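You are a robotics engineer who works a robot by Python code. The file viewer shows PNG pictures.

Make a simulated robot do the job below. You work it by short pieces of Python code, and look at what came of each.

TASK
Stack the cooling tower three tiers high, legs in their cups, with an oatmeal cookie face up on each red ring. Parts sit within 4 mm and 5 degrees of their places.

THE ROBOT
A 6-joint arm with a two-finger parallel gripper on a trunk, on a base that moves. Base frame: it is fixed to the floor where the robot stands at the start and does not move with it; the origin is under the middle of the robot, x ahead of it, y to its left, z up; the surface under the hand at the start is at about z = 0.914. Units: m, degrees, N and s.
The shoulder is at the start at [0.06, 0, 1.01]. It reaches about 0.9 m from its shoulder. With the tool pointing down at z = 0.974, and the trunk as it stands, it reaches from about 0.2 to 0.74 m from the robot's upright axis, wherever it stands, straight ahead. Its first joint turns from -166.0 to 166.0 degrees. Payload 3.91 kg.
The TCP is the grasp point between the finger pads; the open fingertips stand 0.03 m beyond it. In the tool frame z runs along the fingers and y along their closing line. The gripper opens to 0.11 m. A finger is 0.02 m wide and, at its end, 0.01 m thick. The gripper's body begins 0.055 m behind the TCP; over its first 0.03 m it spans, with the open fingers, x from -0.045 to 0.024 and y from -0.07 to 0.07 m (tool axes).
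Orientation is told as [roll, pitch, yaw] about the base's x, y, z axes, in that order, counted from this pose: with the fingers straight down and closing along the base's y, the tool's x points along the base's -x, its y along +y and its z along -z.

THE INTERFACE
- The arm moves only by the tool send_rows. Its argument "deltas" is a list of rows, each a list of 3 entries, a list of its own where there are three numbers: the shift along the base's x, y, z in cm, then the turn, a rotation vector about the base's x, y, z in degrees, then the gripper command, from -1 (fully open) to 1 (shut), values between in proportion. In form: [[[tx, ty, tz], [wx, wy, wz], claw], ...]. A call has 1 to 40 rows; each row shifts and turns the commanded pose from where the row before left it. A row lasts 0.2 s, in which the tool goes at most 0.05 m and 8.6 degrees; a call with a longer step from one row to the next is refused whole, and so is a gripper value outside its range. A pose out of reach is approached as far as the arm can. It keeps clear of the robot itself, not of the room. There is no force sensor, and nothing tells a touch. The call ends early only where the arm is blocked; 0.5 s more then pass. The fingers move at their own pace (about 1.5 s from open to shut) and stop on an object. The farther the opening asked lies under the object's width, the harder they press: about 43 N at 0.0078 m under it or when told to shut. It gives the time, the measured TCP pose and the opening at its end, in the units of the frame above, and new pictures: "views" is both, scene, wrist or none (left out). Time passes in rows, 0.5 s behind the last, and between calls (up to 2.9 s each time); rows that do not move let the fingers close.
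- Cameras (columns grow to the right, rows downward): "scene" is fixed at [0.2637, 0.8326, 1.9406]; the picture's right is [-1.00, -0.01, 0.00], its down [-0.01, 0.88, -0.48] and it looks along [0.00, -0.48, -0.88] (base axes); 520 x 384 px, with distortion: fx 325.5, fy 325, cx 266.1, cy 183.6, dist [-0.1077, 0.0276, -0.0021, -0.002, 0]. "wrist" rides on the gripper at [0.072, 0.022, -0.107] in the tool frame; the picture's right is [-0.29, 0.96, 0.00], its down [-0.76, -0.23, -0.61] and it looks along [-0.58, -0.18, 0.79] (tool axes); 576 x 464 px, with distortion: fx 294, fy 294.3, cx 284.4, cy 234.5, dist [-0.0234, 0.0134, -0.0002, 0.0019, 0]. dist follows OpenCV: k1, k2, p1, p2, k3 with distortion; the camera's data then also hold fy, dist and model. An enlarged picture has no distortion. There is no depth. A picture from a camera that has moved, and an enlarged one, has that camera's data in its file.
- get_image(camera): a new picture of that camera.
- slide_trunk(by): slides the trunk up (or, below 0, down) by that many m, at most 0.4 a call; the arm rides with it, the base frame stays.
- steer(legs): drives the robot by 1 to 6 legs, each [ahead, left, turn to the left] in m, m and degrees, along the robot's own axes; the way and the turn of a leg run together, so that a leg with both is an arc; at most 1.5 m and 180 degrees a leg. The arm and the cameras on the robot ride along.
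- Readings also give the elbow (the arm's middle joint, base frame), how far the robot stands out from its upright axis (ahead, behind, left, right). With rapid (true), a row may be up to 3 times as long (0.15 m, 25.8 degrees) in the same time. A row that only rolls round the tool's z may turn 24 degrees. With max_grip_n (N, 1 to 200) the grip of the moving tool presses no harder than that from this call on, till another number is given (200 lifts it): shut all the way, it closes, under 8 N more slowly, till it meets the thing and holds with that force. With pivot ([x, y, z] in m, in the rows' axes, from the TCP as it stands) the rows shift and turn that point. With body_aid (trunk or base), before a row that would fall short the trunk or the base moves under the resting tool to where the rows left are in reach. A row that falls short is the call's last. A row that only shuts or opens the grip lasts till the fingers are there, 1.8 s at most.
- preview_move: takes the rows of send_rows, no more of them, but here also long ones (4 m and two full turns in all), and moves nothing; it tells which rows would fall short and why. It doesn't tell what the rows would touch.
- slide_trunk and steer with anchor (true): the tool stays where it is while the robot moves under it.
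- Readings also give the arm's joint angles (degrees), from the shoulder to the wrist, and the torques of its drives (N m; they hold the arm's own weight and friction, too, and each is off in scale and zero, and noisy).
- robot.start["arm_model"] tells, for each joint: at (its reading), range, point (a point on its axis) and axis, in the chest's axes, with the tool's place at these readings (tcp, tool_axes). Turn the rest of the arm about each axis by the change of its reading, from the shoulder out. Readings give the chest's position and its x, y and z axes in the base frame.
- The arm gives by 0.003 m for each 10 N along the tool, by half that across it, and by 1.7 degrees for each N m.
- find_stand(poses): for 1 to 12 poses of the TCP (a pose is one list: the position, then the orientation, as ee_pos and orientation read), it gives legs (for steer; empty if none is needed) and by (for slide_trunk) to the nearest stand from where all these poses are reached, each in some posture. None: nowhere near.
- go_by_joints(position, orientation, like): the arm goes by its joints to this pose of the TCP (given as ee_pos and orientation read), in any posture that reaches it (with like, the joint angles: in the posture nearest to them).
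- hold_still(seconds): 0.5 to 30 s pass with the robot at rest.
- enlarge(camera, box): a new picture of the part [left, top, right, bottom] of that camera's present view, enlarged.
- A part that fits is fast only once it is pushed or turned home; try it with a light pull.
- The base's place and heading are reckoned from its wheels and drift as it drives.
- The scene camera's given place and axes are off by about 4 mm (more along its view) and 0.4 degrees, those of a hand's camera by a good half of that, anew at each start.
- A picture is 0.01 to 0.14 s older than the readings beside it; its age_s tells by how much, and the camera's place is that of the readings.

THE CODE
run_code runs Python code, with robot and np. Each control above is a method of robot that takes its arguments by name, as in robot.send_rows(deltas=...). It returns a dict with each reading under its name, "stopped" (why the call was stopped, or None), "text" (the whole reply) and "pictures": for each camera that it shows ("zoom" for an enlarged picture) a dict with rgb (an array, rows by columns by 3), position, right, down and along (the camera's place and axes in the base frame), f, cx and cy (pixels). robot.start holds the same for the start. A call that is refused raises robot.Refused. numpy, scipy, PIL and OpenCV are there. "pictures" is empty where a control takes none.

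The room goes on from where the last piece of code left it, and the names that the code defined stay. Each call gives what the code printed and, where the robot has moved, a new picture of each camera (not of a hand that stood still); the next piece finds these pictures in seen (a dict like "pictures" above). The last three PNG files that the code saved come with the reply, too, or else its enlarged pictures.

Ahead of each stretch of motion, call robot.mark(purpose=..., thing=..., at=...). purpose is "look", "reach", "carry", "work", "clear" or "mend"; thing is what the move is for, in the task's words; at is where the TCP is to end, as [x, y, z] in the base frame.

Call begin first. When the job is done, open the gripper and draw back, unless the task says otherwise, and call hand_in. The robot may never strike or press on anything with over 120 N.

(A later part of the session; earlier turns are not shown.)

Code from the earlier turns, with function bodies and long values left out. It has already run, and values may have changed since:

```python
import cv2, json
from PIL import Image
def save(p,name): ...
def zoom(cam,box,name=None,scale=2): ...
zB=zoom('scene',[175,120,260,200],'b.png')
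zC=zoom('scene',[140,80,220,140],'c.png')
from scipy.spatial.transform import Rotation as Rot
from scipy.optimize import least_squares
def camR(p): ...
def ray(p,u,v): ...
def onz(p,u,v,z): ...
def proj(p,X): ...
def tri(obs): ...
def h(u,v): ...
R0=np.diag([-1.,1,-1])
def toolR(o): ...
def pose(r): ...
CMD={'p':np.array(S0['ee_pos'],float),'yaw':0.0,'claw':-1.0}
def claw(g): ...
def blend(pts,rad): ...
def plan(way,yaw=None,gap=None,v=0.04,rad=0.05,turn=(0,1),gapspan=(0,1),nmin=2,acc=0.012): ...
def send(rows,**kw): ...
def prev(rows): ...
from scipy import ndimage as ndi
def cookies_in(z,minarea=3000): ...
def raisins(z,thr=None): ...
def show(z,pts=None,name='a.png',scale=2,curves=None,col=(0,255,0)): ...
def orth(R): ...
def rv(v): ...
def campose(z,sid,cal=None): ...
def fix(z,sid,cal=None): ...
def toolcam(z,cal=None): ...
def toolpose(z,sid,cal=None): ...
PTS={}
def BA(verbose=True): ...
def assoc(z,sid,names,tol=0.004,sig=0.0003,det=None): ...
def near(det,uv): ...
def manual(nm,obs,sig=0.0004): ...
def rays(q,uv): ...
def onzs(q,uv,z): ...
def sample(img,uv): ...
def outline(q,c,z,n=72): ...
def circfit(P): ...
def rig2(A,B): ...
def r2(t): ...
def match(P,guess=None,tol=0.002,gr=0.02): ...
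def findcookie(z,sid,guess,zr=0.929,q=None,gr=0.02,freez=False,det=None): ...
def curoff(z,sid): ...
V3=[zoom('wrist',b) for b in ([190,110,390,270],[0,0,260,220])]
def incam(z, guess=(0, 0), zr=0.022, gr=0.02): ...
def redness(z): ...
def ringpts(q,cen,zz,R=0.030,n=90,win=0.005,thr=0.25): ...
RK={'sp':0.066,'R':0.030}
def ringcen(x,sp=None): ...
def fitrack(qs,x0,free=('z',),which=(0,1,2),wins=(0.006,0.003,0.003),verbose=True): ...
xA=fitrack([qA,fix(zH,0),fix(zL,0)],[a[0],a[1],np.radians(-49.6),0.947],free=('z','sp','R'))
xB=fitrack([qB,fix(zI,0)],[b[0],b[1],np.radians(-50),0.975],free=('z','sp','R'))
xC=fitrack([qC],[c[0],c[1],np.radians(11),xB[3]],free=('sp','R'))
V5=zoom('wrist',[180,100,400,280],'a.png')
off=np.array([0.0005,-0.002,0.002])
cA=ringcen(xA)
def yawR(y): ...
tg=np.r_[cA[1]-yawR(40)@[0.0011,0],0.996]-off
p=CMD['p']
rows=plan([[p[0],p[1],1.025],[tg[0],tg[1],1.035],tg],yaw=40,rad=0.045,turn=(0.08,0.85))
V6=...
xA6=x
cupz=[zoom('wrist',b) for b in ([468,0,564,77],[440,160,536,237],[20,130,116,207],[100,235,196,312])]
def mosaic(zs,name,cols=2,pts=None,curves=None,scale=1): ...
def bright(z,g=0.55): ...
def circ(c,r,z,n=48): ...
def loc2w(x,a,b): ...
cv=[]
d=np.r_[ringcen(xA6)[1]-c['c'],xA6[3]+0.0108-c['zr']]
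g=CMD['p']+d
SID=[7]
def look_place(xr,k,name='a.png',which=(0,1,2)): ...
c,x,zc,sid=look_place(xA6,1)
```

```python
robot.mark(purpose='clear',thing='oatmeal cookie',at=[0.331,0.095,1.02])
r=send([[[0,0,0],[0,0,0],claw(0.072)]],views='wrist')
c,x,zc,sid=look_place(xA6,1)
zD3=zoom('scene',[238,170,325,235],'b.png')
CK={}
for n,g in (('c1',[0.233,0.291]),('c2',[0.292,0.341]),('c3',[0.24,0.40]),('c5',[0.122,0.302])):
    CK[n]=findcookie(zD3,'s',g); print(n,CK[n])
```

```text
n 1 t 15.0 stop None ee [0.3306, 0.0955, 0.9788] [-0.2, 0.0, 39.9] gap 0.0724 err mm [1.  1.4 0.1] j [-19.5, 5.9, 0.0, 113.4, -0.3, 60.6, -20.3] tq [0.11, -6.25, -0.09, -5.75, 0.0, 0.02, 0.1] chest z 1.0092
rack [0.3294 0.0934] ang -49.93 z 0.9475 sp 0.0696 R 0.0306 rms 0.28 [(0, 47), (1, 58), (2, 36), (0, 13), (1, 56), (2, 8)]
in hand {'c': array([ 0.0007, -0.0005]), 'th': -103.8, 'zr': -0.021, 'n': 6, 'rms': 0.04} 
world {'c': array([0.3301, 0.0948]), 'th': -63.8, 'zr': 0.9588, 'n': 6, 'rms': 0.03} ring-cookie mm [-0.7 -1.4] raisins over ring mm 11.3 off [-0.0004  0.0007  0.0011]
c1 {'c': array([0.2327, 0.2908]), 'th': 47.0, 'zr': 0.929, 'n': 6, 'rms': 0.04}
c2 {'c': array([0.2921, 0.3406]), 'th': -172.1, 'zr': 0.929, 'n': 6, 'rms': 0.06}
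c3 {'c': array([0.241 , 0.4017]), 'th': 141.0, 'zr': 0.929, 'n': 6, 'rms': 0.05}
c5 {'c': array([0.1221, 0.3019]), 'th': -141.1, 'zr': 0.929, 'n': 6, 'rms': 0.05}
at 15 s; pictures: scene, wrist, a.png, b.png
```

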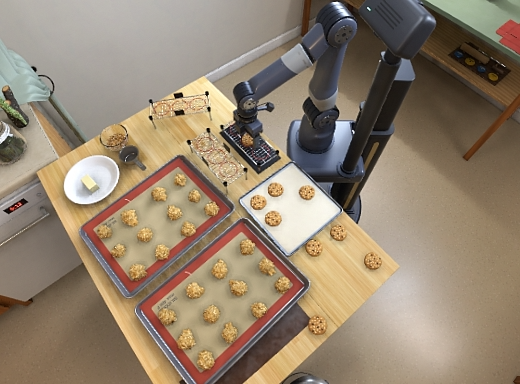

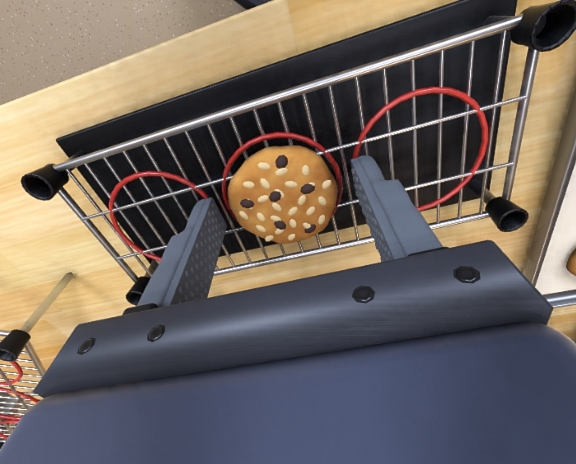

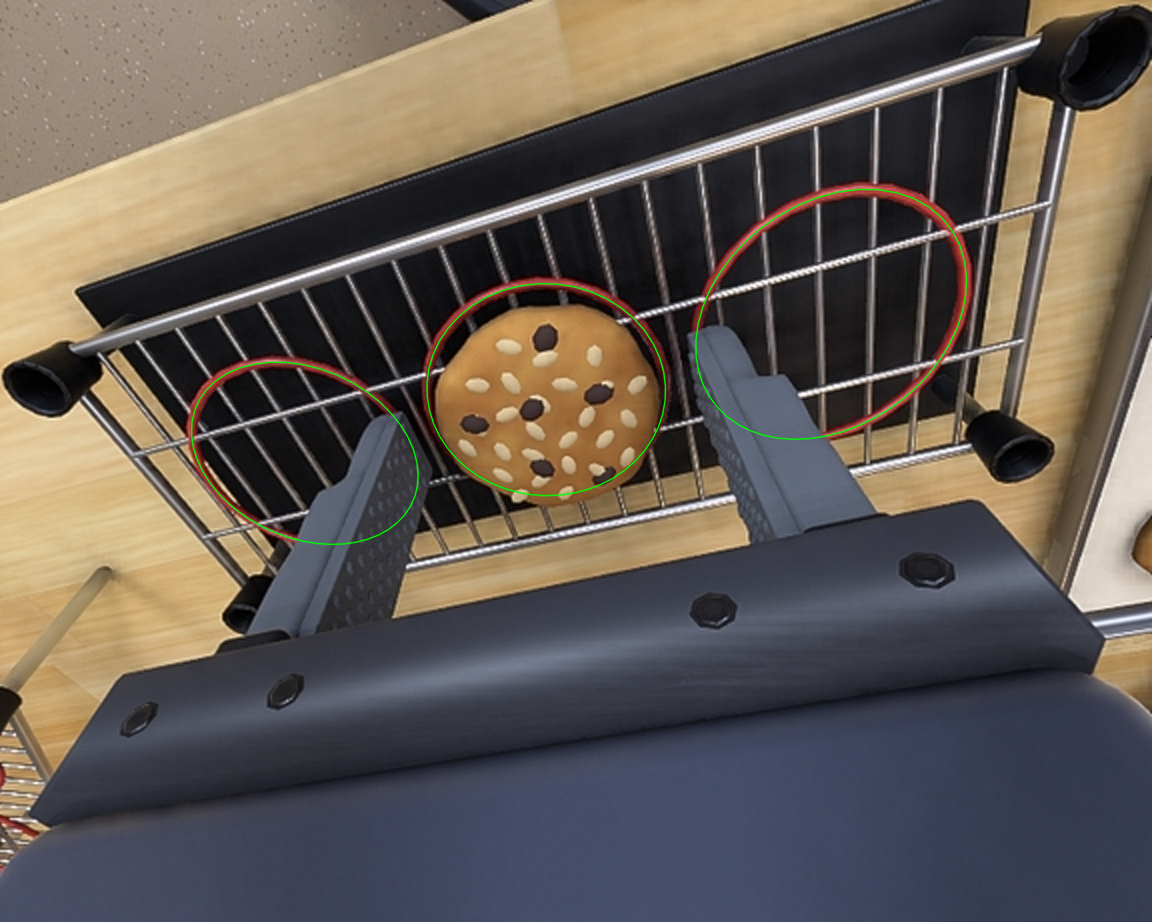

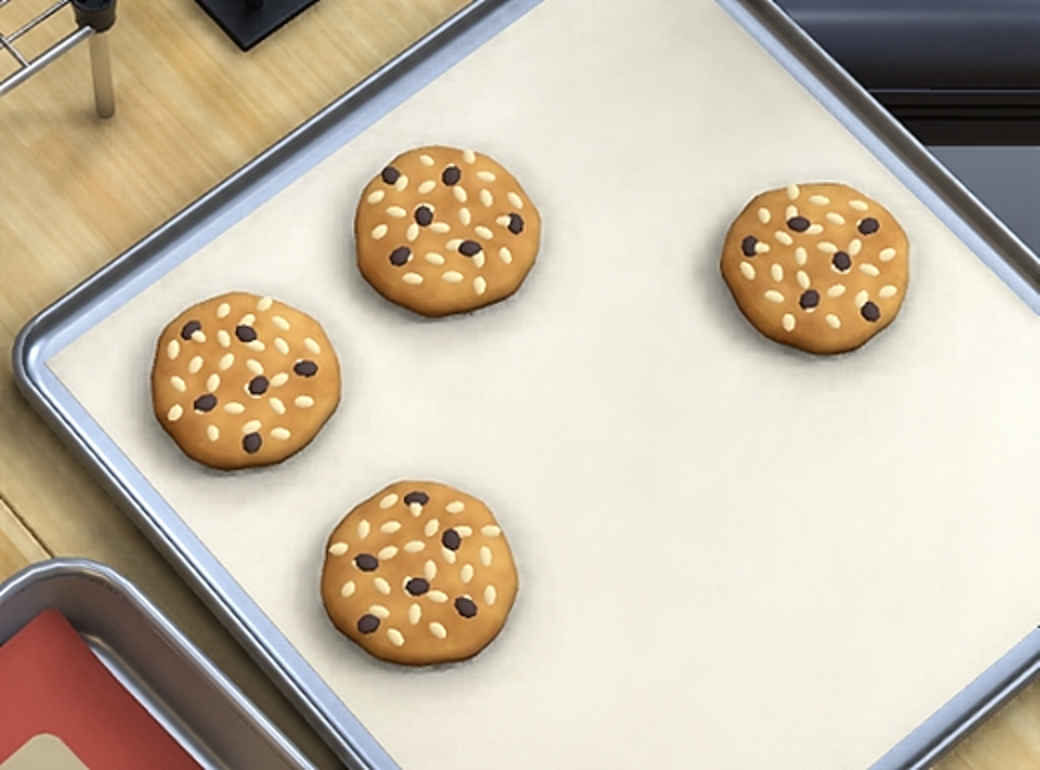

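```python
OFF=np.array([0.0,-0.001,0.0015])
def newsid(): SID[0]+=1; return SID[0]
def approach(c,zr,yaw,ztrav,name='a.png',gap=0.072,via=None,rad=0.045,turn=(0.12,0.85)):
    p=CMD['p'].copy(); tg=np.r_[c,zr+0.0222+0.022]-OFF
    robot.mark(purpose='reach',thing='oatmeal cookie',at=[float(c[0]),float(c[1]),float(zr+0.0222)])
    way=[[p[0],p[1],ztrav[0]]]+(via or [])+[[tg[0],tg[1],ztrav[1]],tg]
    rows=plan(way,yaw=yaw,gap=gap,rad=rad,turn=turn,gapspan=(0.2,1))
    pv=robot.preview_move(deltas=rows)
    if 'every row is in reach' not in pv['text']: print(pv['text']); return None
    r=send(rows,views='wrist')
    return look_pick(c,zr,name)
def look_pick(c,zr,name='a.png'):
    sid=newsid(); z=zoom('wrist',[170,70,410,262],name,1.5)
    f=findcookie(z,sid,c,zr=zr,freez=True); tp=toolpose(z,sid)[0]
    print('cookie',f,'tcp',tp,'off',tp-CMD['p']); 
    if f is not None: f['d']=np.r_[f['c'],f['zr']+0.0222]-tp; print('delta mm',f['d']*1000)
    return f
f=approach(CK['c1']['c'],0.929,-16,(1.03,1.02))
```

```text
n 13 t 18.0 stop None ee [0.2329, 0.2933, 0.9741] [0.1, -0.1, -16.1] gap 0.0724 err mm [0.2 1.5 2.4] j [-59.4, 14.2, 0.0, 105.3, -0.2, 60.3, 75.6] tq [-0.5, -8.62, -0.31, -6.04, 0.04, -0.14, 0.14] chest z 1.0092
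cookie {'c': array([0.2338, 0.2916]), 'th': 47.0, 'zr': 0.93, 'n': 6, 'rms': 0.04} tcp [0.2335 0.2922 0.9752] off [0.0008 0.0004 0.0035]
delta mm [  0.3148  -0.6219 -23.0406]
at 18 s; pictures: scene, wrist, a.png
```

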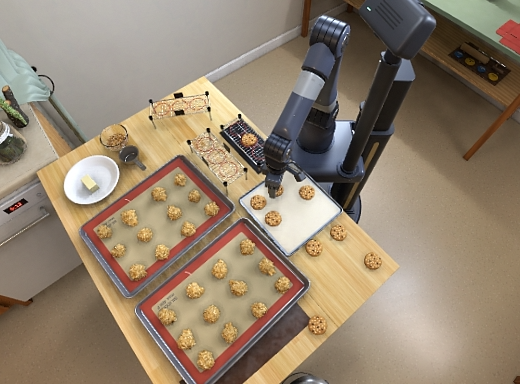

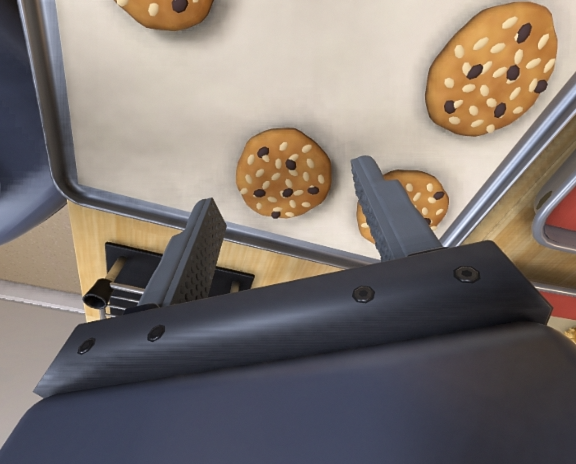

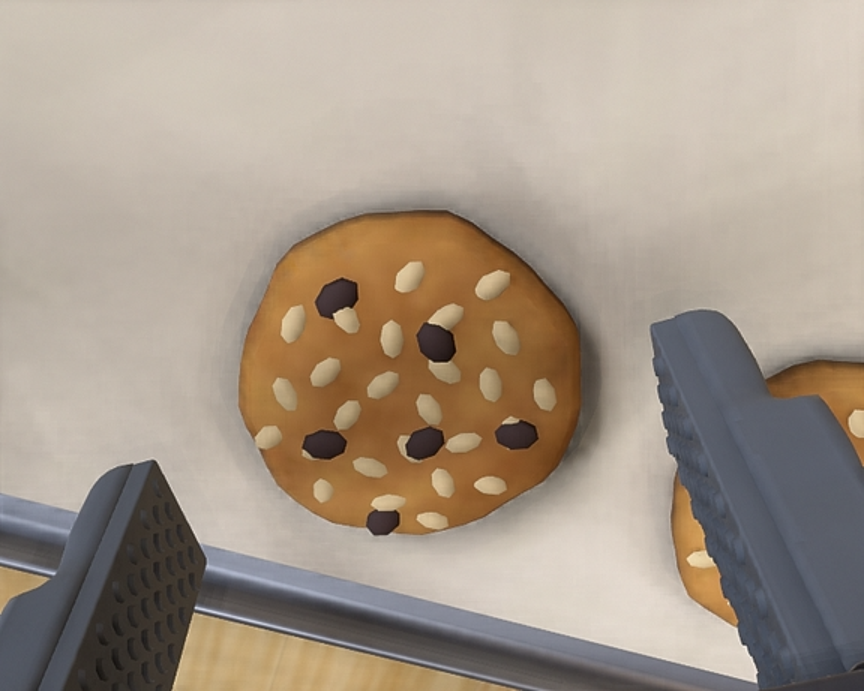

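```python
def grab(f,yaw=None):
    g=CMD['p']+f['d']
    rows=plan([g+[0,0,0.012],g],rad=0.008,acc=0.006,yaw=yaw)
    r=send(rows+[[[0,0,0],[0,0,0],CMD['claw']],[[0,0,0],[0,0,0],1.0]],max_grip_n=8,views='wrist')
    z=zoom('wrist',[180,100,400,280],'c.png',1); ic=incam(z); print('in hand',ic)
    ok=r['stopped'] is None and 0.050<r['finger_gap']<0.060 and ic is not None and np.linalg.norm(ic['c'])<0.004 and -0.0245<ic['zr']<-0.019
    return ic if ok else None
def carry(ic,xr,k,yaw,ztrav,via=None,rad=0.045,turn=(0.08,0.85),hover=0.016,which=(0,1,2)):
    p=CMD['p'].copy(); cen=ringcen(xr)[k]; zt=xr[3]+0.0115-ic['zr']
    tg=np.r_[cen-yawR(yaw)@ic['c'],zt+hover]-OFF
    robot.mark(purpose='carry',thing='oatmeal cookie',at=[float(cen[0]),float(cen[1]),float(zt)])
    rows=plan([[p[0],p[1],ztrav[0]]]+(via or [])+[[tg[0],tg[1],ztrav[1]],tg],yaw=yaw,rad=rad,turn=turn)
    pv=robot.preview_move(deltas=rows)
    if 'every row is in reach' not in pv['text']: print(pv['text']); return None
    r=send(rows,views='wrist')
    return look_place(xr,k,which=which)
xA=np.r_[0.3298,0.0938,np.radians(-49.92),0.9477,RK['sp'],RK['R']]
ic=grab(f)
if ic: res=carry(ic,xA,2,-40,(1.025,1.035))
```

```text
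n 6 t 20.6 stop None ee [0.2332, 0.2914, 0.951] [-0.2, -0.2, -16.2] gap 0.0545 err mm [0.2 0.2 2.3] j [-59.3, 16.6, 0.0, 107.1, -0.3, 56.4, 75.5] tq [0.46, -9.28, -0.36, -5.12, -0.05, -0.02, 0.11] chest z 1.0097
in hand {'c': array([-0.0003, -0.0001]), 'th': 63.3, 'zr': -0.0229, 'n': 6, 'rms': 0.05}
n 13 t 23.7 stop None ee [0.3759, 0.0401, 0.997] [-0.2, 0.0, -39.9] gap 0.0545 err mm [ 1.  -1.4  0.4] j [-7.3, 9.1, 0.0, 106.4, -0.1, 64.5, 47.3] tq [-0.48, -6.67, -0.44, -6.27, -0.09, -0.09, 0.16] chest z 1.0095
rack [0.3309 0.0935] ang -50.05 z 0.9482 sp 0.0696 R 0.0306 rms 0.18 [(1, 55), (2, 43), (1, 7), (2, 38)]
in hand {'c': array([-0.0001, -0.0001]), 'th': 63.6, 'zr': -0.0231, 'n': 4, 'rms': 0.04} 
world {'c': array([0.3761, 0.0405]), 'th': 23.7, 'zr': 0.9747, 'n': 4, 'rms': 0.04} ring-cookie mm [-0.5 -0.3] raisins over ring mm 26.5 off [ 0.0014 -0.001   0.0012]
at 24 s; pictures: scene, wrist, c.png, a.png
```

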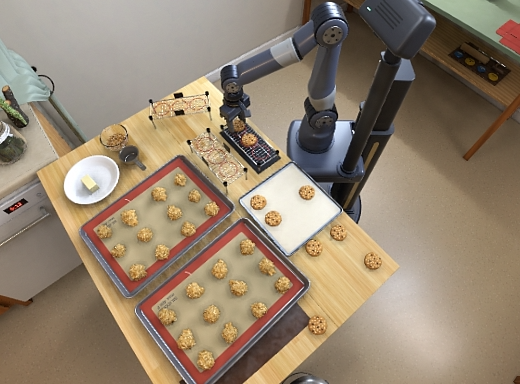

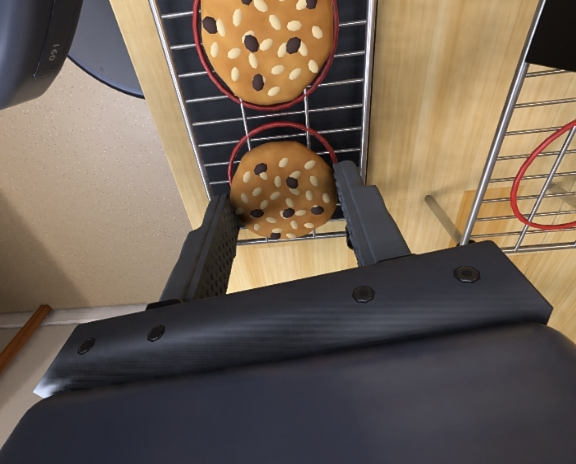

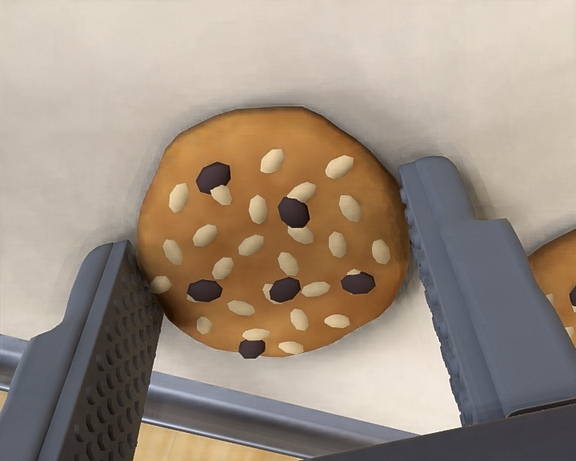

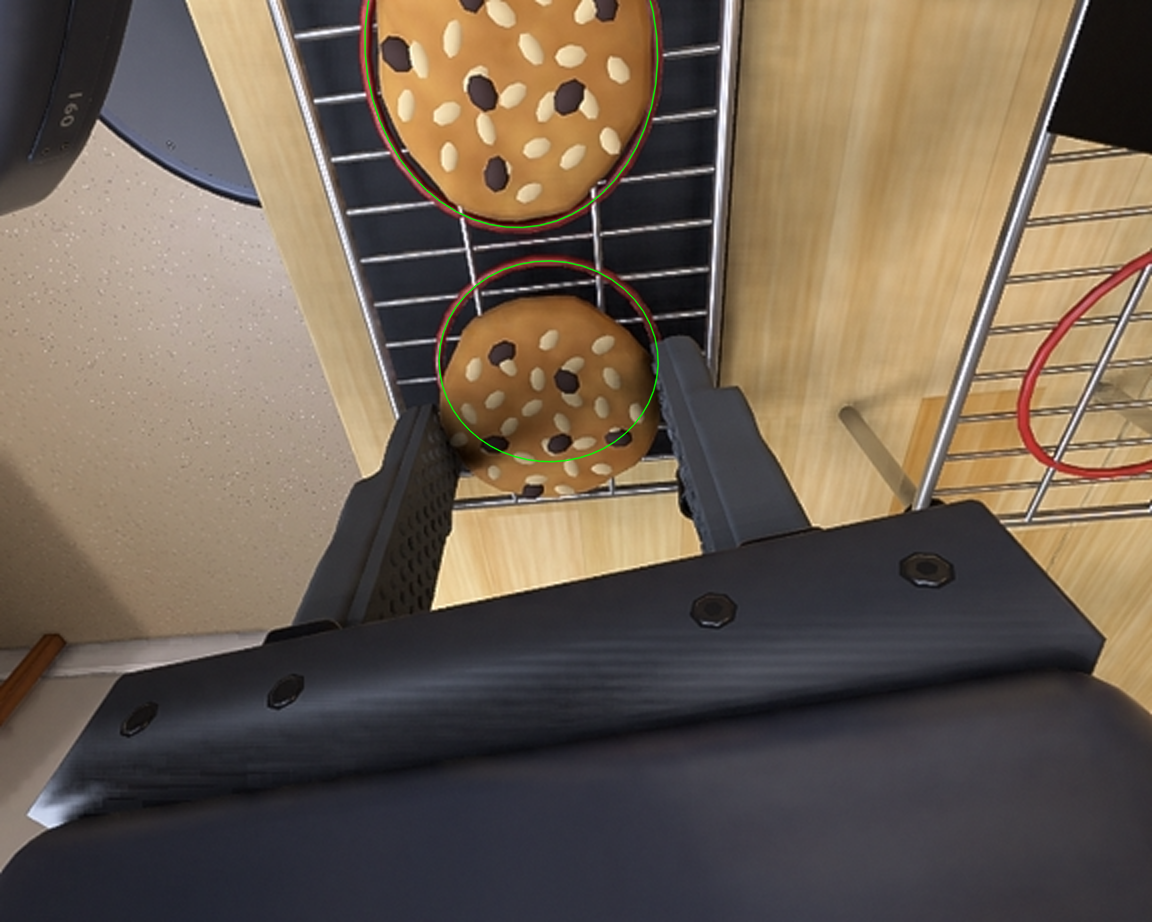

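```python
def setdown(res,k,gap=0.070,which=(0,1,2),tol=0.002):
    c,x,_,_=res
    d=np.r_[ringcen(x)[k]-c['c'],x[3]+0.0115-c['zr']]; g=CMD['p']+d
    r=send(plan([g+[0,0,0.007],g],rad=0.005,acc=0.005),views='wrist')
    c,x,zc,sid=look_place(x,k,name='b.png',which=which)
    if r['stopped'] or np.linalg.norm(ringcen(x)[k]-c['c'])>tol or c['zr']-x[3]>0.0135: print('NOT RELEASED'); return False
    robot.mark(purpose='clear',thing='oatmeal cookie',at=[float(CMD['p'][0]),float(CMD['p'][1]),float(CMD['p'][2]+0.04)])
    r=send([[[0,0,0],[0,0,0],claw(gap)]],views='wrist')
    look_place(x,k,name='b.png',which=which)
    return True
if setdown(res,2,gap=0.066):
    f=approach(CK['c2']['c'],0.929,-2.5,(1.035,1.03),gap=0.066)
```

```text
n 4 t 24.8 stop None ee [0.3748, 0.0398, 0.9847] [-0.2, 0.0, -39.9] gap 0.0545 err mm [ 0.5 -1.3  3.1] j [-7.0, 10.3, 0.0, 107.8, -0.1, 62.0, 47.0] tq [0.26, -7.49, -0.11, -6.06, 0.01, -0.05, 0.13] chest z 1.0095
rack [0.3317 0.0947] ang -50.09 z 0.9486 sp 0.0696 R 0.0306 rms 0.21 [(1, 55), (2, 39), (1, 12), (2, 38)]
in hand {'c': array([-0.0003, -0.0001]), 'th': 63.4, 'zr': -0.0228, 'n': 5, 'rms': 0.07} 
world {'c': array([0.3761, 0.0401]), 'th': 23.5, 'zr': 0.9617, 'n': 5, 'rms': 0.07} ring-cookie mm [0.2 1.2] raisins over ring mm 13.1 off [ 0.002  -0.0011  0.0028]
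n 1 t 25.4 stop None ee [0.375, 0.0403, 0.9844] [-0.3, 0.0, -39.9] gap 0.0659 err mm [ 0.7 -0.8  2.8] j [-7.2, 10.3, 0.0, 107.8, -0.1, 62.0, 47.1] tq [0.18, -7.64, -0.25, -6.0, -0.01, -0.02, 0.12] chest z 1.0095
rack [0.3311 0.0947] ang -50.04 z 0.9484 sp 0.0696 R 0.0306 rms 0.26 [(1, 55), (2, 58), (1, 14), (2, 58)]
in hand {'c': array([-0.0003, -0.0005]), 'th': 64.1, 'zr': -0.0256, 'n': 4, 'rms': 0.04} 
world {'c': array([0.3755, 0.0403]), 'th': 24.3, 'zr': 0.9581, 'n': 4, 'rms': 0.04} ring-cookie mm [0.2 1.1] raisins over ring mm 9.7 off [ 0.0017 -0.0006  0.0021]
n 13 t 28.6 stop None ee [0.2932, 0.3413, 0.9723] [-0.1, -0.1, -2.6] gap 0.0659 err mm [ 1.1 -0.3  0.6] j [-55.7, 24.5, 0.0, 91.6, -0.1, 63.9, 58.3] tq [0.49, -12.2, -0.48, -6.24, 0.05, -0.05, 0.14] chest z 1.0091
cookie {'c': array([0.2934, 0.3427]), 'th': -171.9, 'zr': 0.9285, 'n': 5, 'rms': 0.03} tcp [0.2929 0.3428 0.9737] off [0.0008 0.0012 0.002 ]
delta mm [  0.5477  -0.1106 -23.0141]
at 29 s; pictures: scene, wrist, b.png, a.png
```

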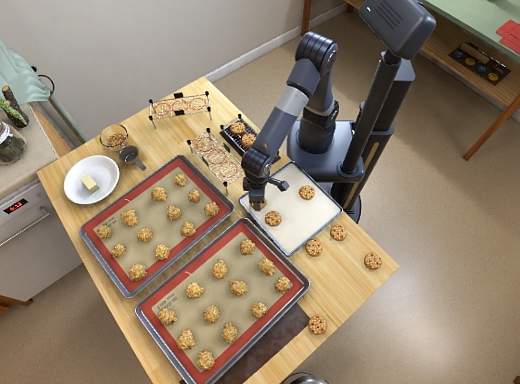

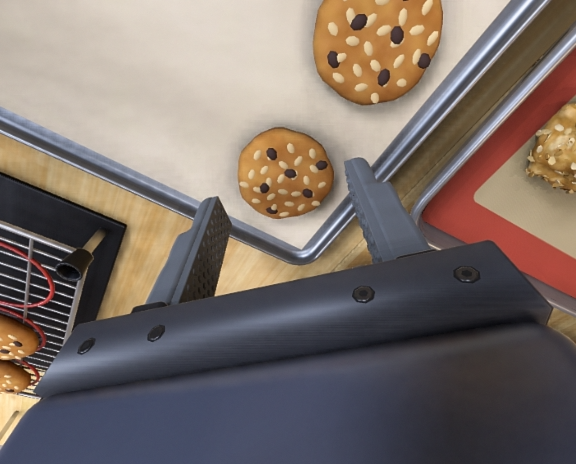

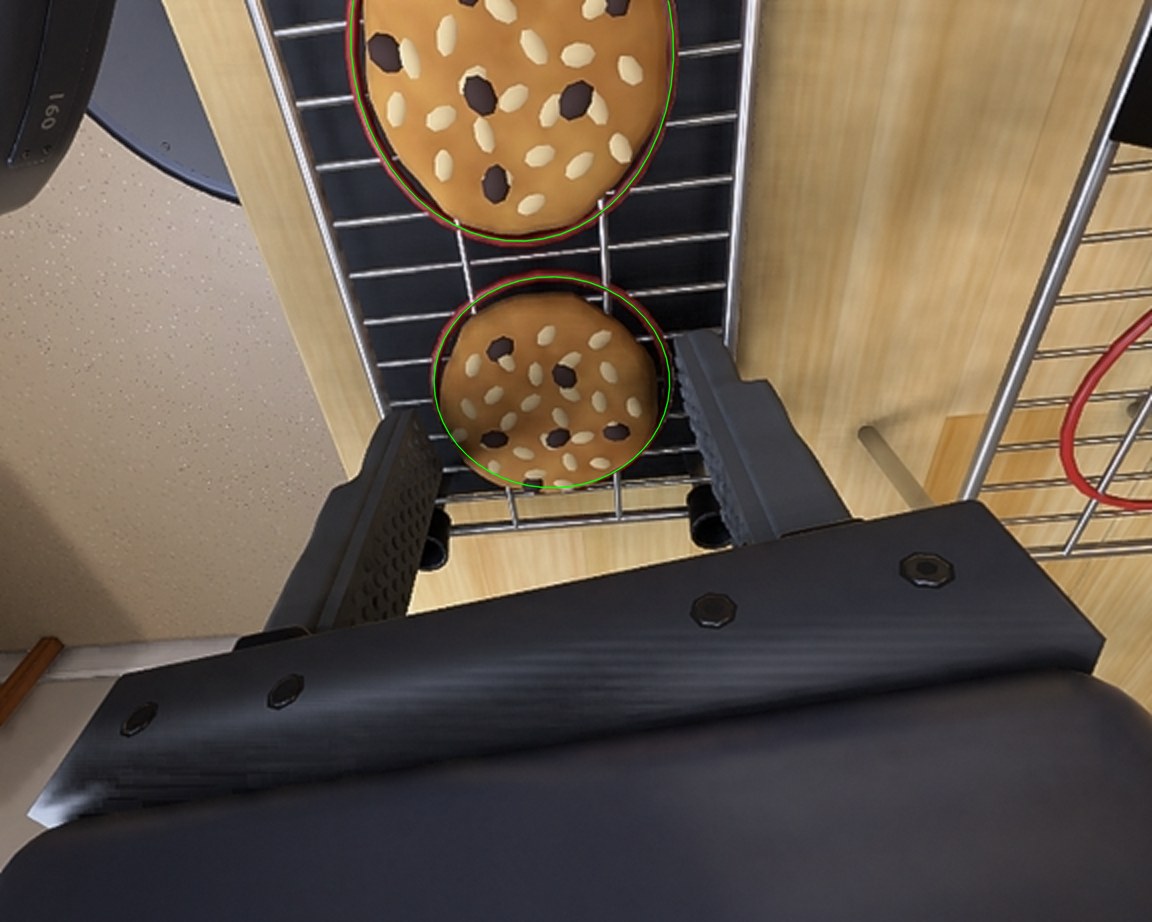

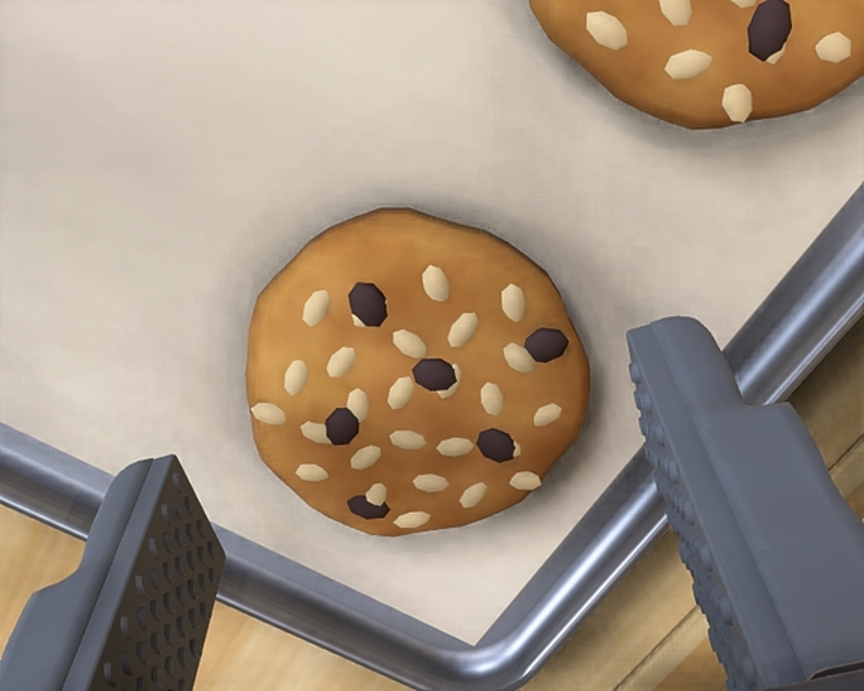

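```python
def raisins(z,thr=None):
    im=cv2.GaussianBlur(z['rgb'],(0,0),0.8).astype(float); R,G,B=im[...,0],im[...,1],im[...,2]
    m=(R<(thr or 125))&((R-B)<0.42*R+2)&(R>B-3)&(R>G+2)&(G-B<0.13*R+2)
    m=ndi.binary_opening(ndi.binary_closing(m,iterations=1),iterations=2)
    lab,n=ndi.label(m); out=[]
    for i,sl in enumerate(ndi.find_objects(lab)):
        mm=ndi.binary_fill_holes(lab[sl]==i+1); a=mm.sum()
        if a<15 or a>4000: continue
        if sl[0].start<=1 or sl[1].start<=1 or sl[0].stop>=m.shape[0]-1 or sl[1].stop>=m.shape[1]-1: continue
        yy,xx=np.nonzero(mm); C=np.cov(np.c_[xx,yy].T); ev=np.linalg.eigvalsh(C)
        if ev[0]<=0 or ev[1]/ev[0]>6 or a/(4*np.pi*np.sqrt(ev[0]*ev[1]))<0.82: continue
        out.append((xx.mean()+sl[1].start,yy.mean()+sl[0].start,a))
    return np.array(out).reshape(-1,3)
print(incam(V5),incam(res[2]),incam(V6[0]),findcookie(zD3,'s',[0.24,0.40]),findcookie(V3[0],3,[0.128,0.413],freez=True),sep='\n')
OFF=np.array([0.0008,-0.0005,0.002])
xA=np.r_[0.3304,0.0940,np.radians(-49.97),0.948,RK['sp'],RK['R']]
f['d'][2]-=0.0004
ic=grab(f)
if ic: res=carry(ic,xA,0,-42,(1.03,1.035))
```

```text
{'c': array([0.0012, 0.0001]), 'th': -103.8, 'zr': -0.0224, 'n': 6, 'rms': 0.06}
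{'c': array([-0.0006, -0.0002]), 'th': 63.0, 'zr': -0.0222, 'n': 6, 'rms': 0.15}
{'c': array([ 0.0011, -0.0001]), 'th': -103.8, 'zr': -0.0224, 'n': 6, 'rms': 0.04}
{'c': array([0.2408, 0.4015]), 'th': 140.9, 'zr': 0.929, 'n': 5, 'rms': 0.08}
{'c': array([0.1282, 0.4135]), 'th': -0.5, 'zr': 0.9282, 'n': 6, 'rms': 0.04}
n 6 t 31.0 stop None ee [0.2935, 0.3417, 0.9487] [0.0, 0.0, -2.6] gap 0.0547 err mm [0.9 0.2 0.4] j [-55.4, 26.8, 0.0, 93.2, 0.0, 60.0, 58.0] tq [0.58, -11.81, -0.3, -6.24, 0.04, 0.07, 0.08] chest z 1.0091
in hand {'c': array([-0.0025, -0.0002]), 'th': -169.4, 'zr': -0.0204, 'n': 6, 'rms': 0.06}
n 11 t 33.6 stop None ee [0.2868, 0.1451, 0.9948] [-0.1, -0.2, -42.1] gap 0.0547 err mm [-0.  -1.1  0.9] j [-32.6, 1.6, 0.0, 114.4, -0.2, 64.1, 74.8] tq [-0.37, -5.11, -0.1, -6.53, -0.1, 0.03, 0.19] chest z 1.0091
rack [0.3305 0.0973] ang -49.96 z 0.9483 sp 0.0696 R 0.0306 rms 0.27 [(0, 41), (1, 33), (0, 40), (1, 37)]
in hand {'c': array([-0.0026, -0.0002]), 'th': -169.5, 'zr': -0.0202, 'n': 6, 'rms': 0.05} 
world {'c': array([0.285 , 0.1485]), 'th': 148.4, 'zr': 0.9755, 'n': 6, 'rms': 0.06} ring-cookie mm [0.8 2.1] raisins over ring mm 27.2 off [0.0002 0.0007 0.0018]
at 34 s; pictures: scene, wrist, c.png, a.png
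```

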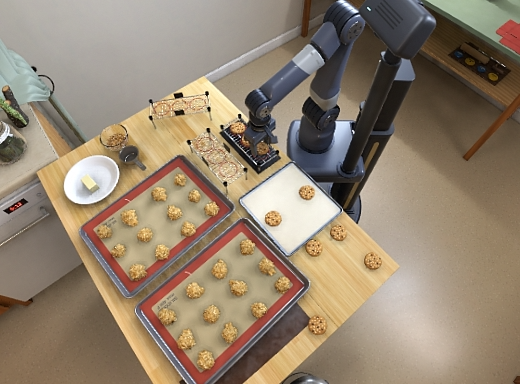

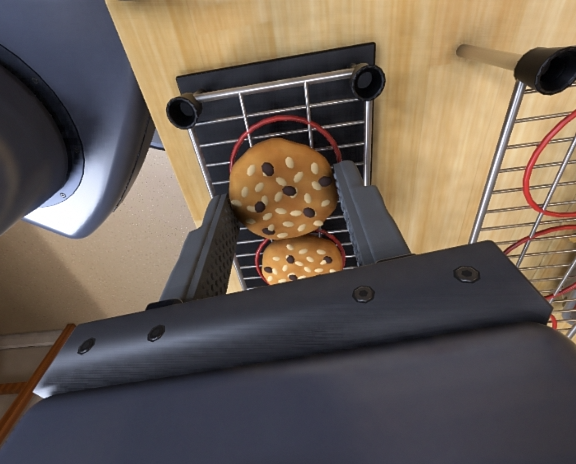

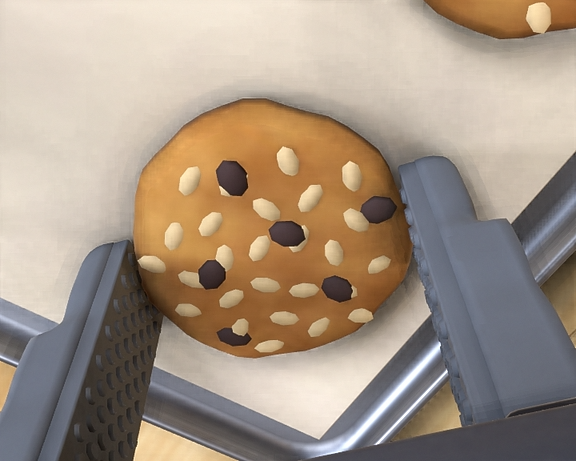

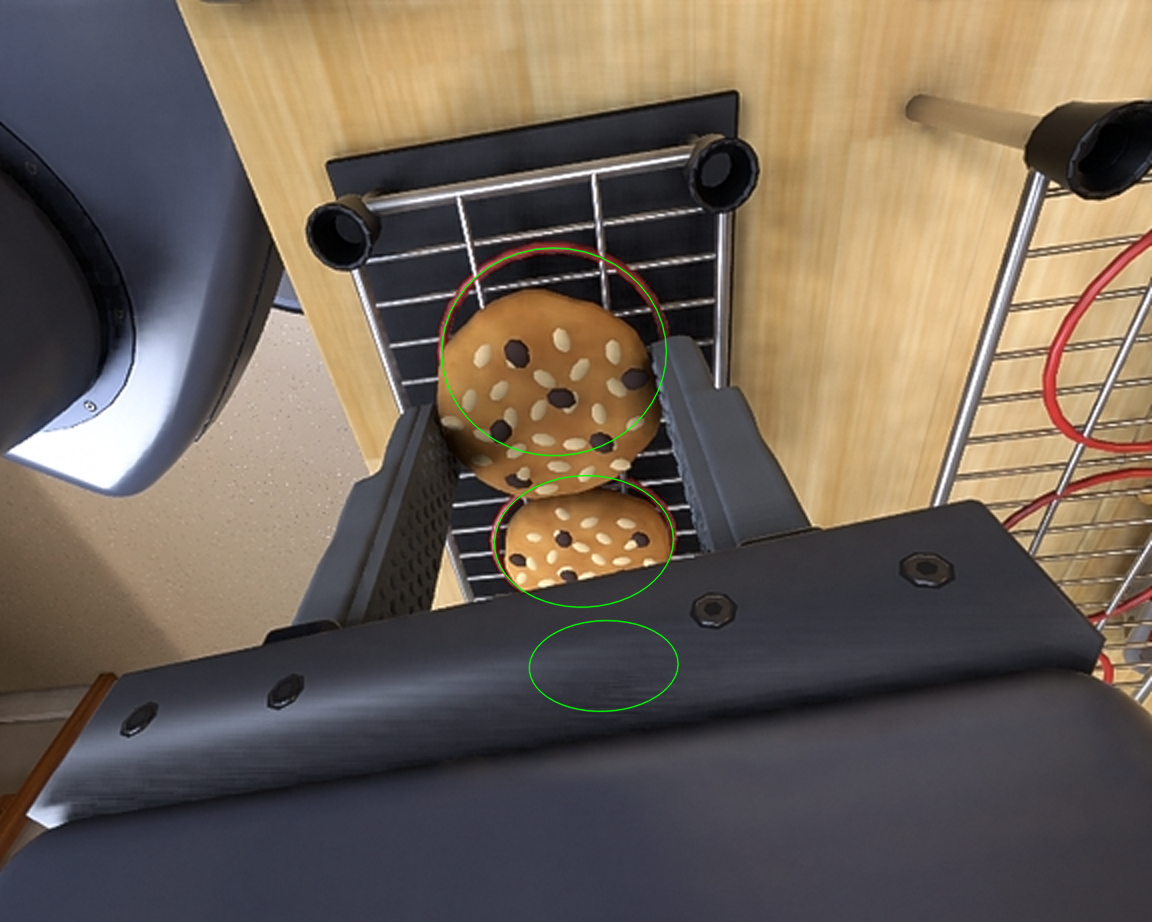

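```python
ok=setdown(res,0,gap=0.070)
zs=zoom('scene',[175,108,290,200],'a.png')
```

```text
n 4 t 34.8 stop None ee [0.2873, 0.1475, 0.9788] [0.0, -0.2, -42.1] gap 0.0547 err mm [-0.3 -0.8  0.6] j [-33.0, 3.7, 0.0, 115.8, -0.2, 60.6, 75.2] tq [-0.08, -5.85, -0.23, -5.73, 0.02, -0.08, 0.13] chest z 1.0096
rack [0.332  0.0951] ang -49.96 z 0.9476 sp 0.0696 R 0.0306 rms 0.41 [(0, 46), (1, 25), (0, 47), (1, 37)]
in hand {'c': array([-0.0024, -0.0003]), 'th': -169.5, 'zr': -0.0205, 'n': 6, 'rms': 0.06} 
world {'c': array([0.2875, 0.1491]), 'th': 148.5, 'zr': 0.9588, 'n': 6, 'rms': 0.07} ring-cookie mm [-0.3 -0.8] raisins over ring mm 11.2 off [ 0.0019 -0.0006  0.001 ]
n 1 t 35.6 stop None ee [0.2873, 0.1472, 0.9785] [0.0, -0.2, -42.1] gap 0.0698 err mm [-0.3 -1.1  0.3] j [-32.9, 3.7, 0.0, 115.8, -0.2, 60.5, 75.2] tq [0.34, -4.94, -0.38, -6.17, -0.01, 0.01, 0.15] chest z 1.0095
rack [0.332 0.095] ang -49.96 z 0.9476 sp 0.0696 R 0.0306 rms 0.42 [(0, 56), (1, 25), (0, 64), (1, 36)]
in hand {'c': array([-0.0026, -0.    ]), 'th': -169.5, 'zr': -0.0204, 'n': 6, 'rms': 0.05} 
world {'c': array([0.2875, 0.1491]), 'th': 148.5, 'zr': 0.9586, 'n': 6, 'rms': 0.05} ring-cookie mm [-0.2 -0.8] raisins over ring mm 11.0 off [ 0.0019 -0.001   0.0007]
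at 36 s; pictures: scene, wrist, b.png, a.png
```

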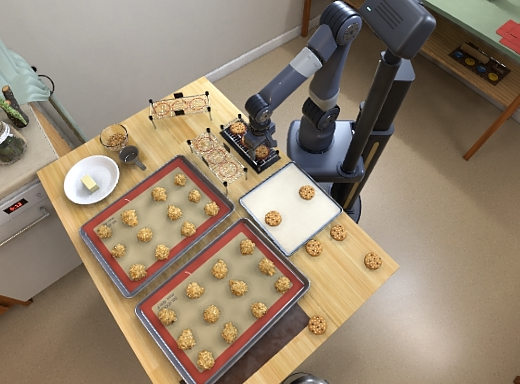

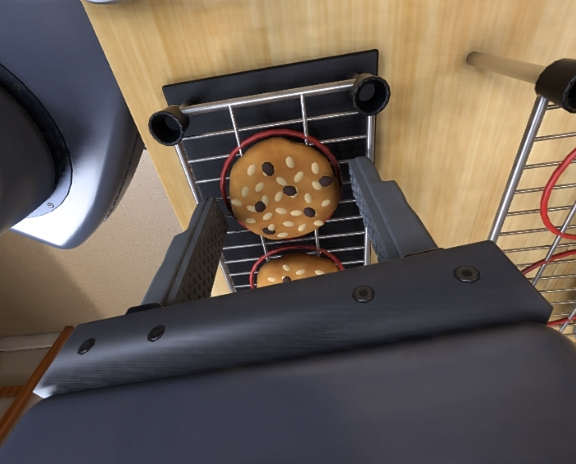

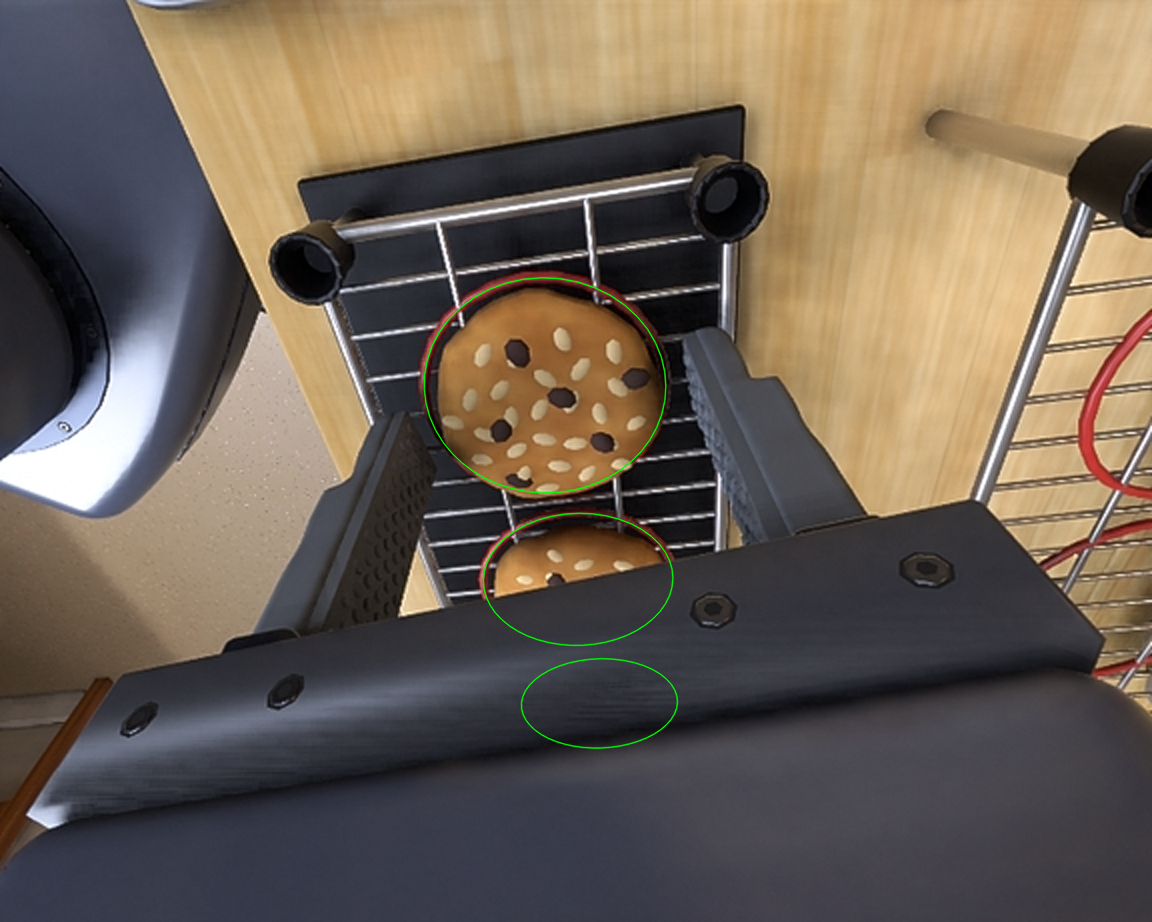

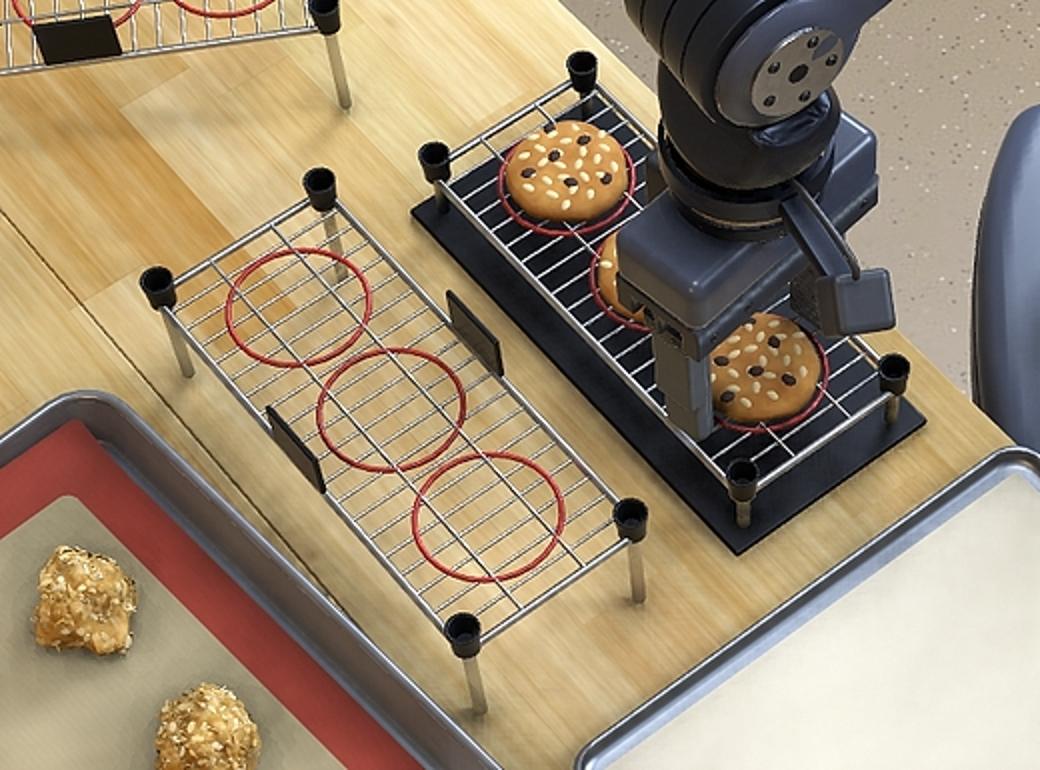

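```python
qB=fix(zB,'s'); qC=fix(zC,'s')
xB=fitrack([fix(zs,'s')],xB[:4],free=('z',)); xB=fitrack([qB],[*xB[:3],0.9757],free=())
zC2=zoom('scene',[140,80,220,140]); xC=fitrack([fix(zC2,'s')],[*xC[:3],0.9757],free=())
def L2W(x,a,b,dz): return np.r_[loc2w(x,a,b),x[3]+dz]
# tab top corners
obs=[(qB,xB,h(372,352),1,1),(qB,xB,h(435,416),-1,1),(qB,xB,h(580,218),1,-1),(qB,xB,h(640,281),-1,-1),
     (qC,xC,h(440,181),1,-1),(qC,xC,h(553,168),-1,-1),(qC,xC,h(453,403),1,1),(qC,xC,h(571,389),-1,1)]
s=least_squares(lambda y:np.concatenate([proj(q,L2W(x,sa*y[0],sb*y[1],y[2]))[0]-uv for q,x,uv,sa,sb in obs]),[0.018,0.043,0.022]); print('tab',s.x,s.fun)
obs=[(qB,xB,h(283,316),1,1),(qB,xB,h(459,201),1,-1),(qB,xB,h(800,572),-1,-1),(qB,xB,h(617,700),-1,1)]
s=least_squares(lambda y:np.concatenate([proj(q,L2W(x,sa*y[0],sb*y[1],y[2]))[0]-uv for q,x,uv,sa,sb in obs]),[0.112,0.043,-0.06]); print('legs B',s.x,s.fun)
obs=[(qC,xC,h(220,620),1,1),(qC,xC,h(921,520),-1,1)]
s=least_squares(lambda y:np.concatenate([proj(q,L2W(x,sa*y[0],sb*0.0427,y[1]))[0]-uv for q,x,uv,sa,sb in obs]),[0.112,-0.06]); print('legs C',s.x,s.fun)
obs=[(qC,xC,h(149,266),1,-1),(qC,xC,h(863,170),-1,-1),(qC,xC,h(149,472),1,1),(qC,xC,h(888,372),-1,1)]
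s=least_squares(lambda y:np.concatenate([proj(q,L2W(x,sa*y[0],sb*y[1],y[2]))[0]-uv for q,x,uv,sa,sb in obs]),[0.112,0.043,0.012]); print('cups C',s.x,s.fun)
zt=zoom('scene',[195,135,245,180],'a.png')
```

```text
rack [0.4412 0.1885] ang -50.00 z 0.9762 sp 0.0696 R 0.0306 rms 0.15 [(0, 90), (1, 89), (2, 90)]
rack [0.4412 0.1882] ang -50.00 z 0.9757 sp 0.0696 R 0.0306 rms 0.16 [(0, 89), (1, 90), (2, 90)]
rack [ 0.6064 -0.0491] ang 10.79 z 0.9757 sp 0.0696 R 0.0306 rms 0.10 [(0, 90), (1, 71), (2, 90)]
tab [0.018  0.0461 0.0263] [-0.3563 -1.0476 -3.4039 -0.6841 -0.9074 -0.2644 -1.9501 -0.9969 -0.8142  1.6385  0.3679  0.4928 -0.6271  1.2707  0.1093  0.0615]
legs B [ 0.1119  0.0429 -0.0595] [-0.6082 -0.7494  0.2804  0.8337 -0.2136 -0.0837 -0.121   0.1722]
legs C [ 0.1122 -0.0586] [ 0.0532 -0.2455  0.1175  0.1901]
cups C [0.1124 0.0428 0.0118] [-0.7522 -0.0907 -0.3821  0.2064  0.587   0.4667  0.1338 -0.4572]
at 36 s; pictures: a.png
```

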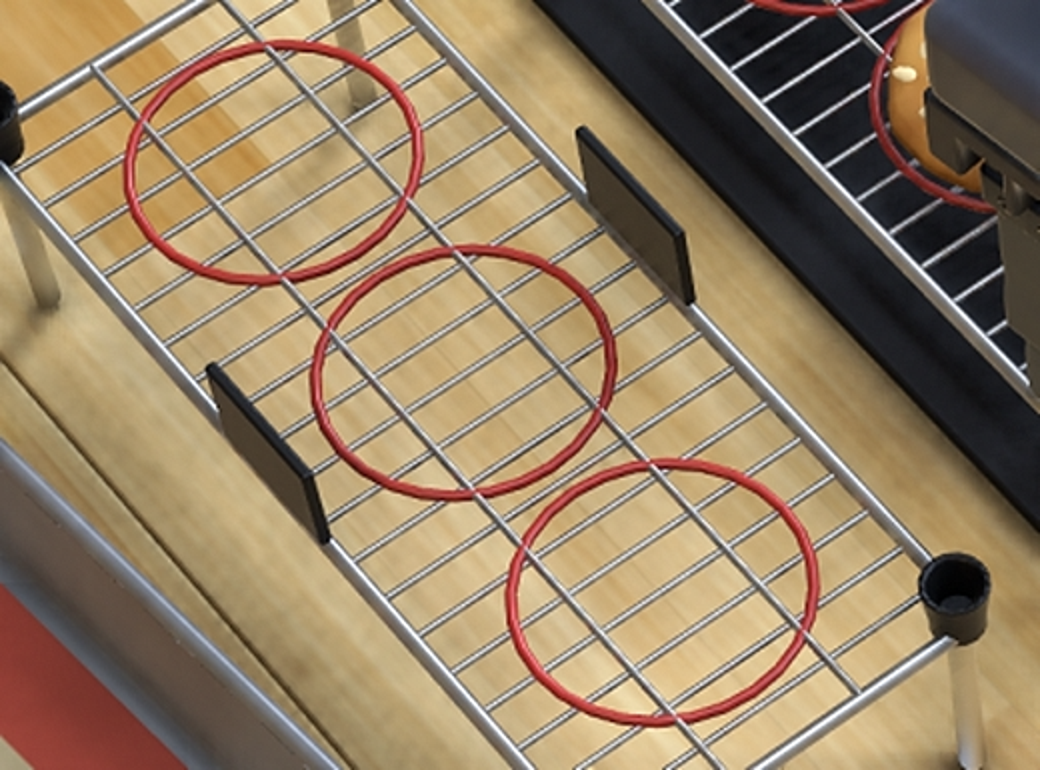

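```python
p=CMD['p'].copy(); tg=np.r_[xB[:2],1.047]-OFF
robot.mark(purpose='reach',thing='second tier of the cooling tower',at=[float(xB[0]),float(xB[1]),1.001])
rows=plan([[p[0],p[1],1.062],[tg[0],tg[1],1.062],tg],yaw=-50,gap=0.11,rad=0.04,gapspan=(0.15,1))
r=send(rows,views='wrist')
def look_rack(x0,name='a.png',which=(0,1,2),free=('z',)):
    sid=newsid(); z=zoom('wrist',[100,0,480,305]); q=fix(z,sid)
    x=fitrack([q],x0[:4],free=free,which=which); tp,tR=toolpose(z,sid)
    e=Rot.from_matrix(tR@R0.T).as_euler('xyz',degrees=True)
    print('tcp',tp,e,'off',tp-CMD['p'],'rack-tcp mm',(np.r_[x[:2],x[3]]-tp)*1000,'dyaw %.2f'%(np.degrees(x[2])-e[2]))
    cv=[proj(q,circ(cc,RK['R'],x[3])) for cc in ringcen(x)]
    cv+=[proj(q,circ(loc2w(x,sa*0.1122,sb*0.0427),0.0073,x[3]+0.0117)) for sa in (-1,1) for sb in (-1,1)]
    cv+=[proj(q,np.array([L2W(x,a,sb*0.046,dz) for a,dz in ((-.018,0),(-.018,.026),(.018,.026),(.018,0))])) for sb in (-1,1)]
    show(z,None,name,2,cv); return x,tp,e,z,sid
x,tp,e,z,sid=look_rack(xB)
zs=zoom('scene',[210,108,290,178],'b.png')
qs=fix(zs,'s'); xs=fitrack([qs],[0.3307,0.0957,xA[2],0.9483],free=())
for k in range(3):
    c=findcookie(zs,'s',ringcen(xs)[k],zr=xs[3]+0.011); print(k,c, None if c is None else (c['c']-ringcen(xs)[k])*1000)
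```

```text
n 9 t 38.0 stop None ee [0.4431, 0.1868, 1.0436] [-0.2, -0.3, -49.8] gap 0.1097 err mm [ 2.7 -1.9 -1.4] j [-26.1, 21.6, 0.0, 82.2, -0.3, 76.2, 76.0] tq [0.06, -12.17, -0.4, -6.51, 0.0, -0.14, 0.08] chest z 1.0095
rack [0.4433 0.1883] ang -49.98 z 0.9756 sp 0.0696 R 0.0306 rms 0.12 [(0, 58), (1, 90), (2, 90)]
tcp [0.444  0.1887 1.0452] [ -0.048   -0.2445 -49.7686] off [0.0035 0.     0.0002] rack-tcp mm [ -0.6535  -0.4205 -69.5876] dyaw -0.21
rack [0.3307 0.0959] ang -50.03 z 0.9483 sp 0.0696 R 0.0306 rms 0.44 [(0, 71), (1, 73), (2, 39)]
0 {'c': array([0.286 , 0.1495]), 'th': 148.5, 'zr': 0.9593, 'n': 3, 'rms': 0.12} [0.006  0.3327]
1 None None
2 {'c': array([0.3922, 0.0518]), 'th': -38.1, 'zr': 0.9593, 'n': 2, 'rms': 0.09} [16.8317  9.2586]
at 38 s; pictures: scene, wrist, a.png, b.png
```

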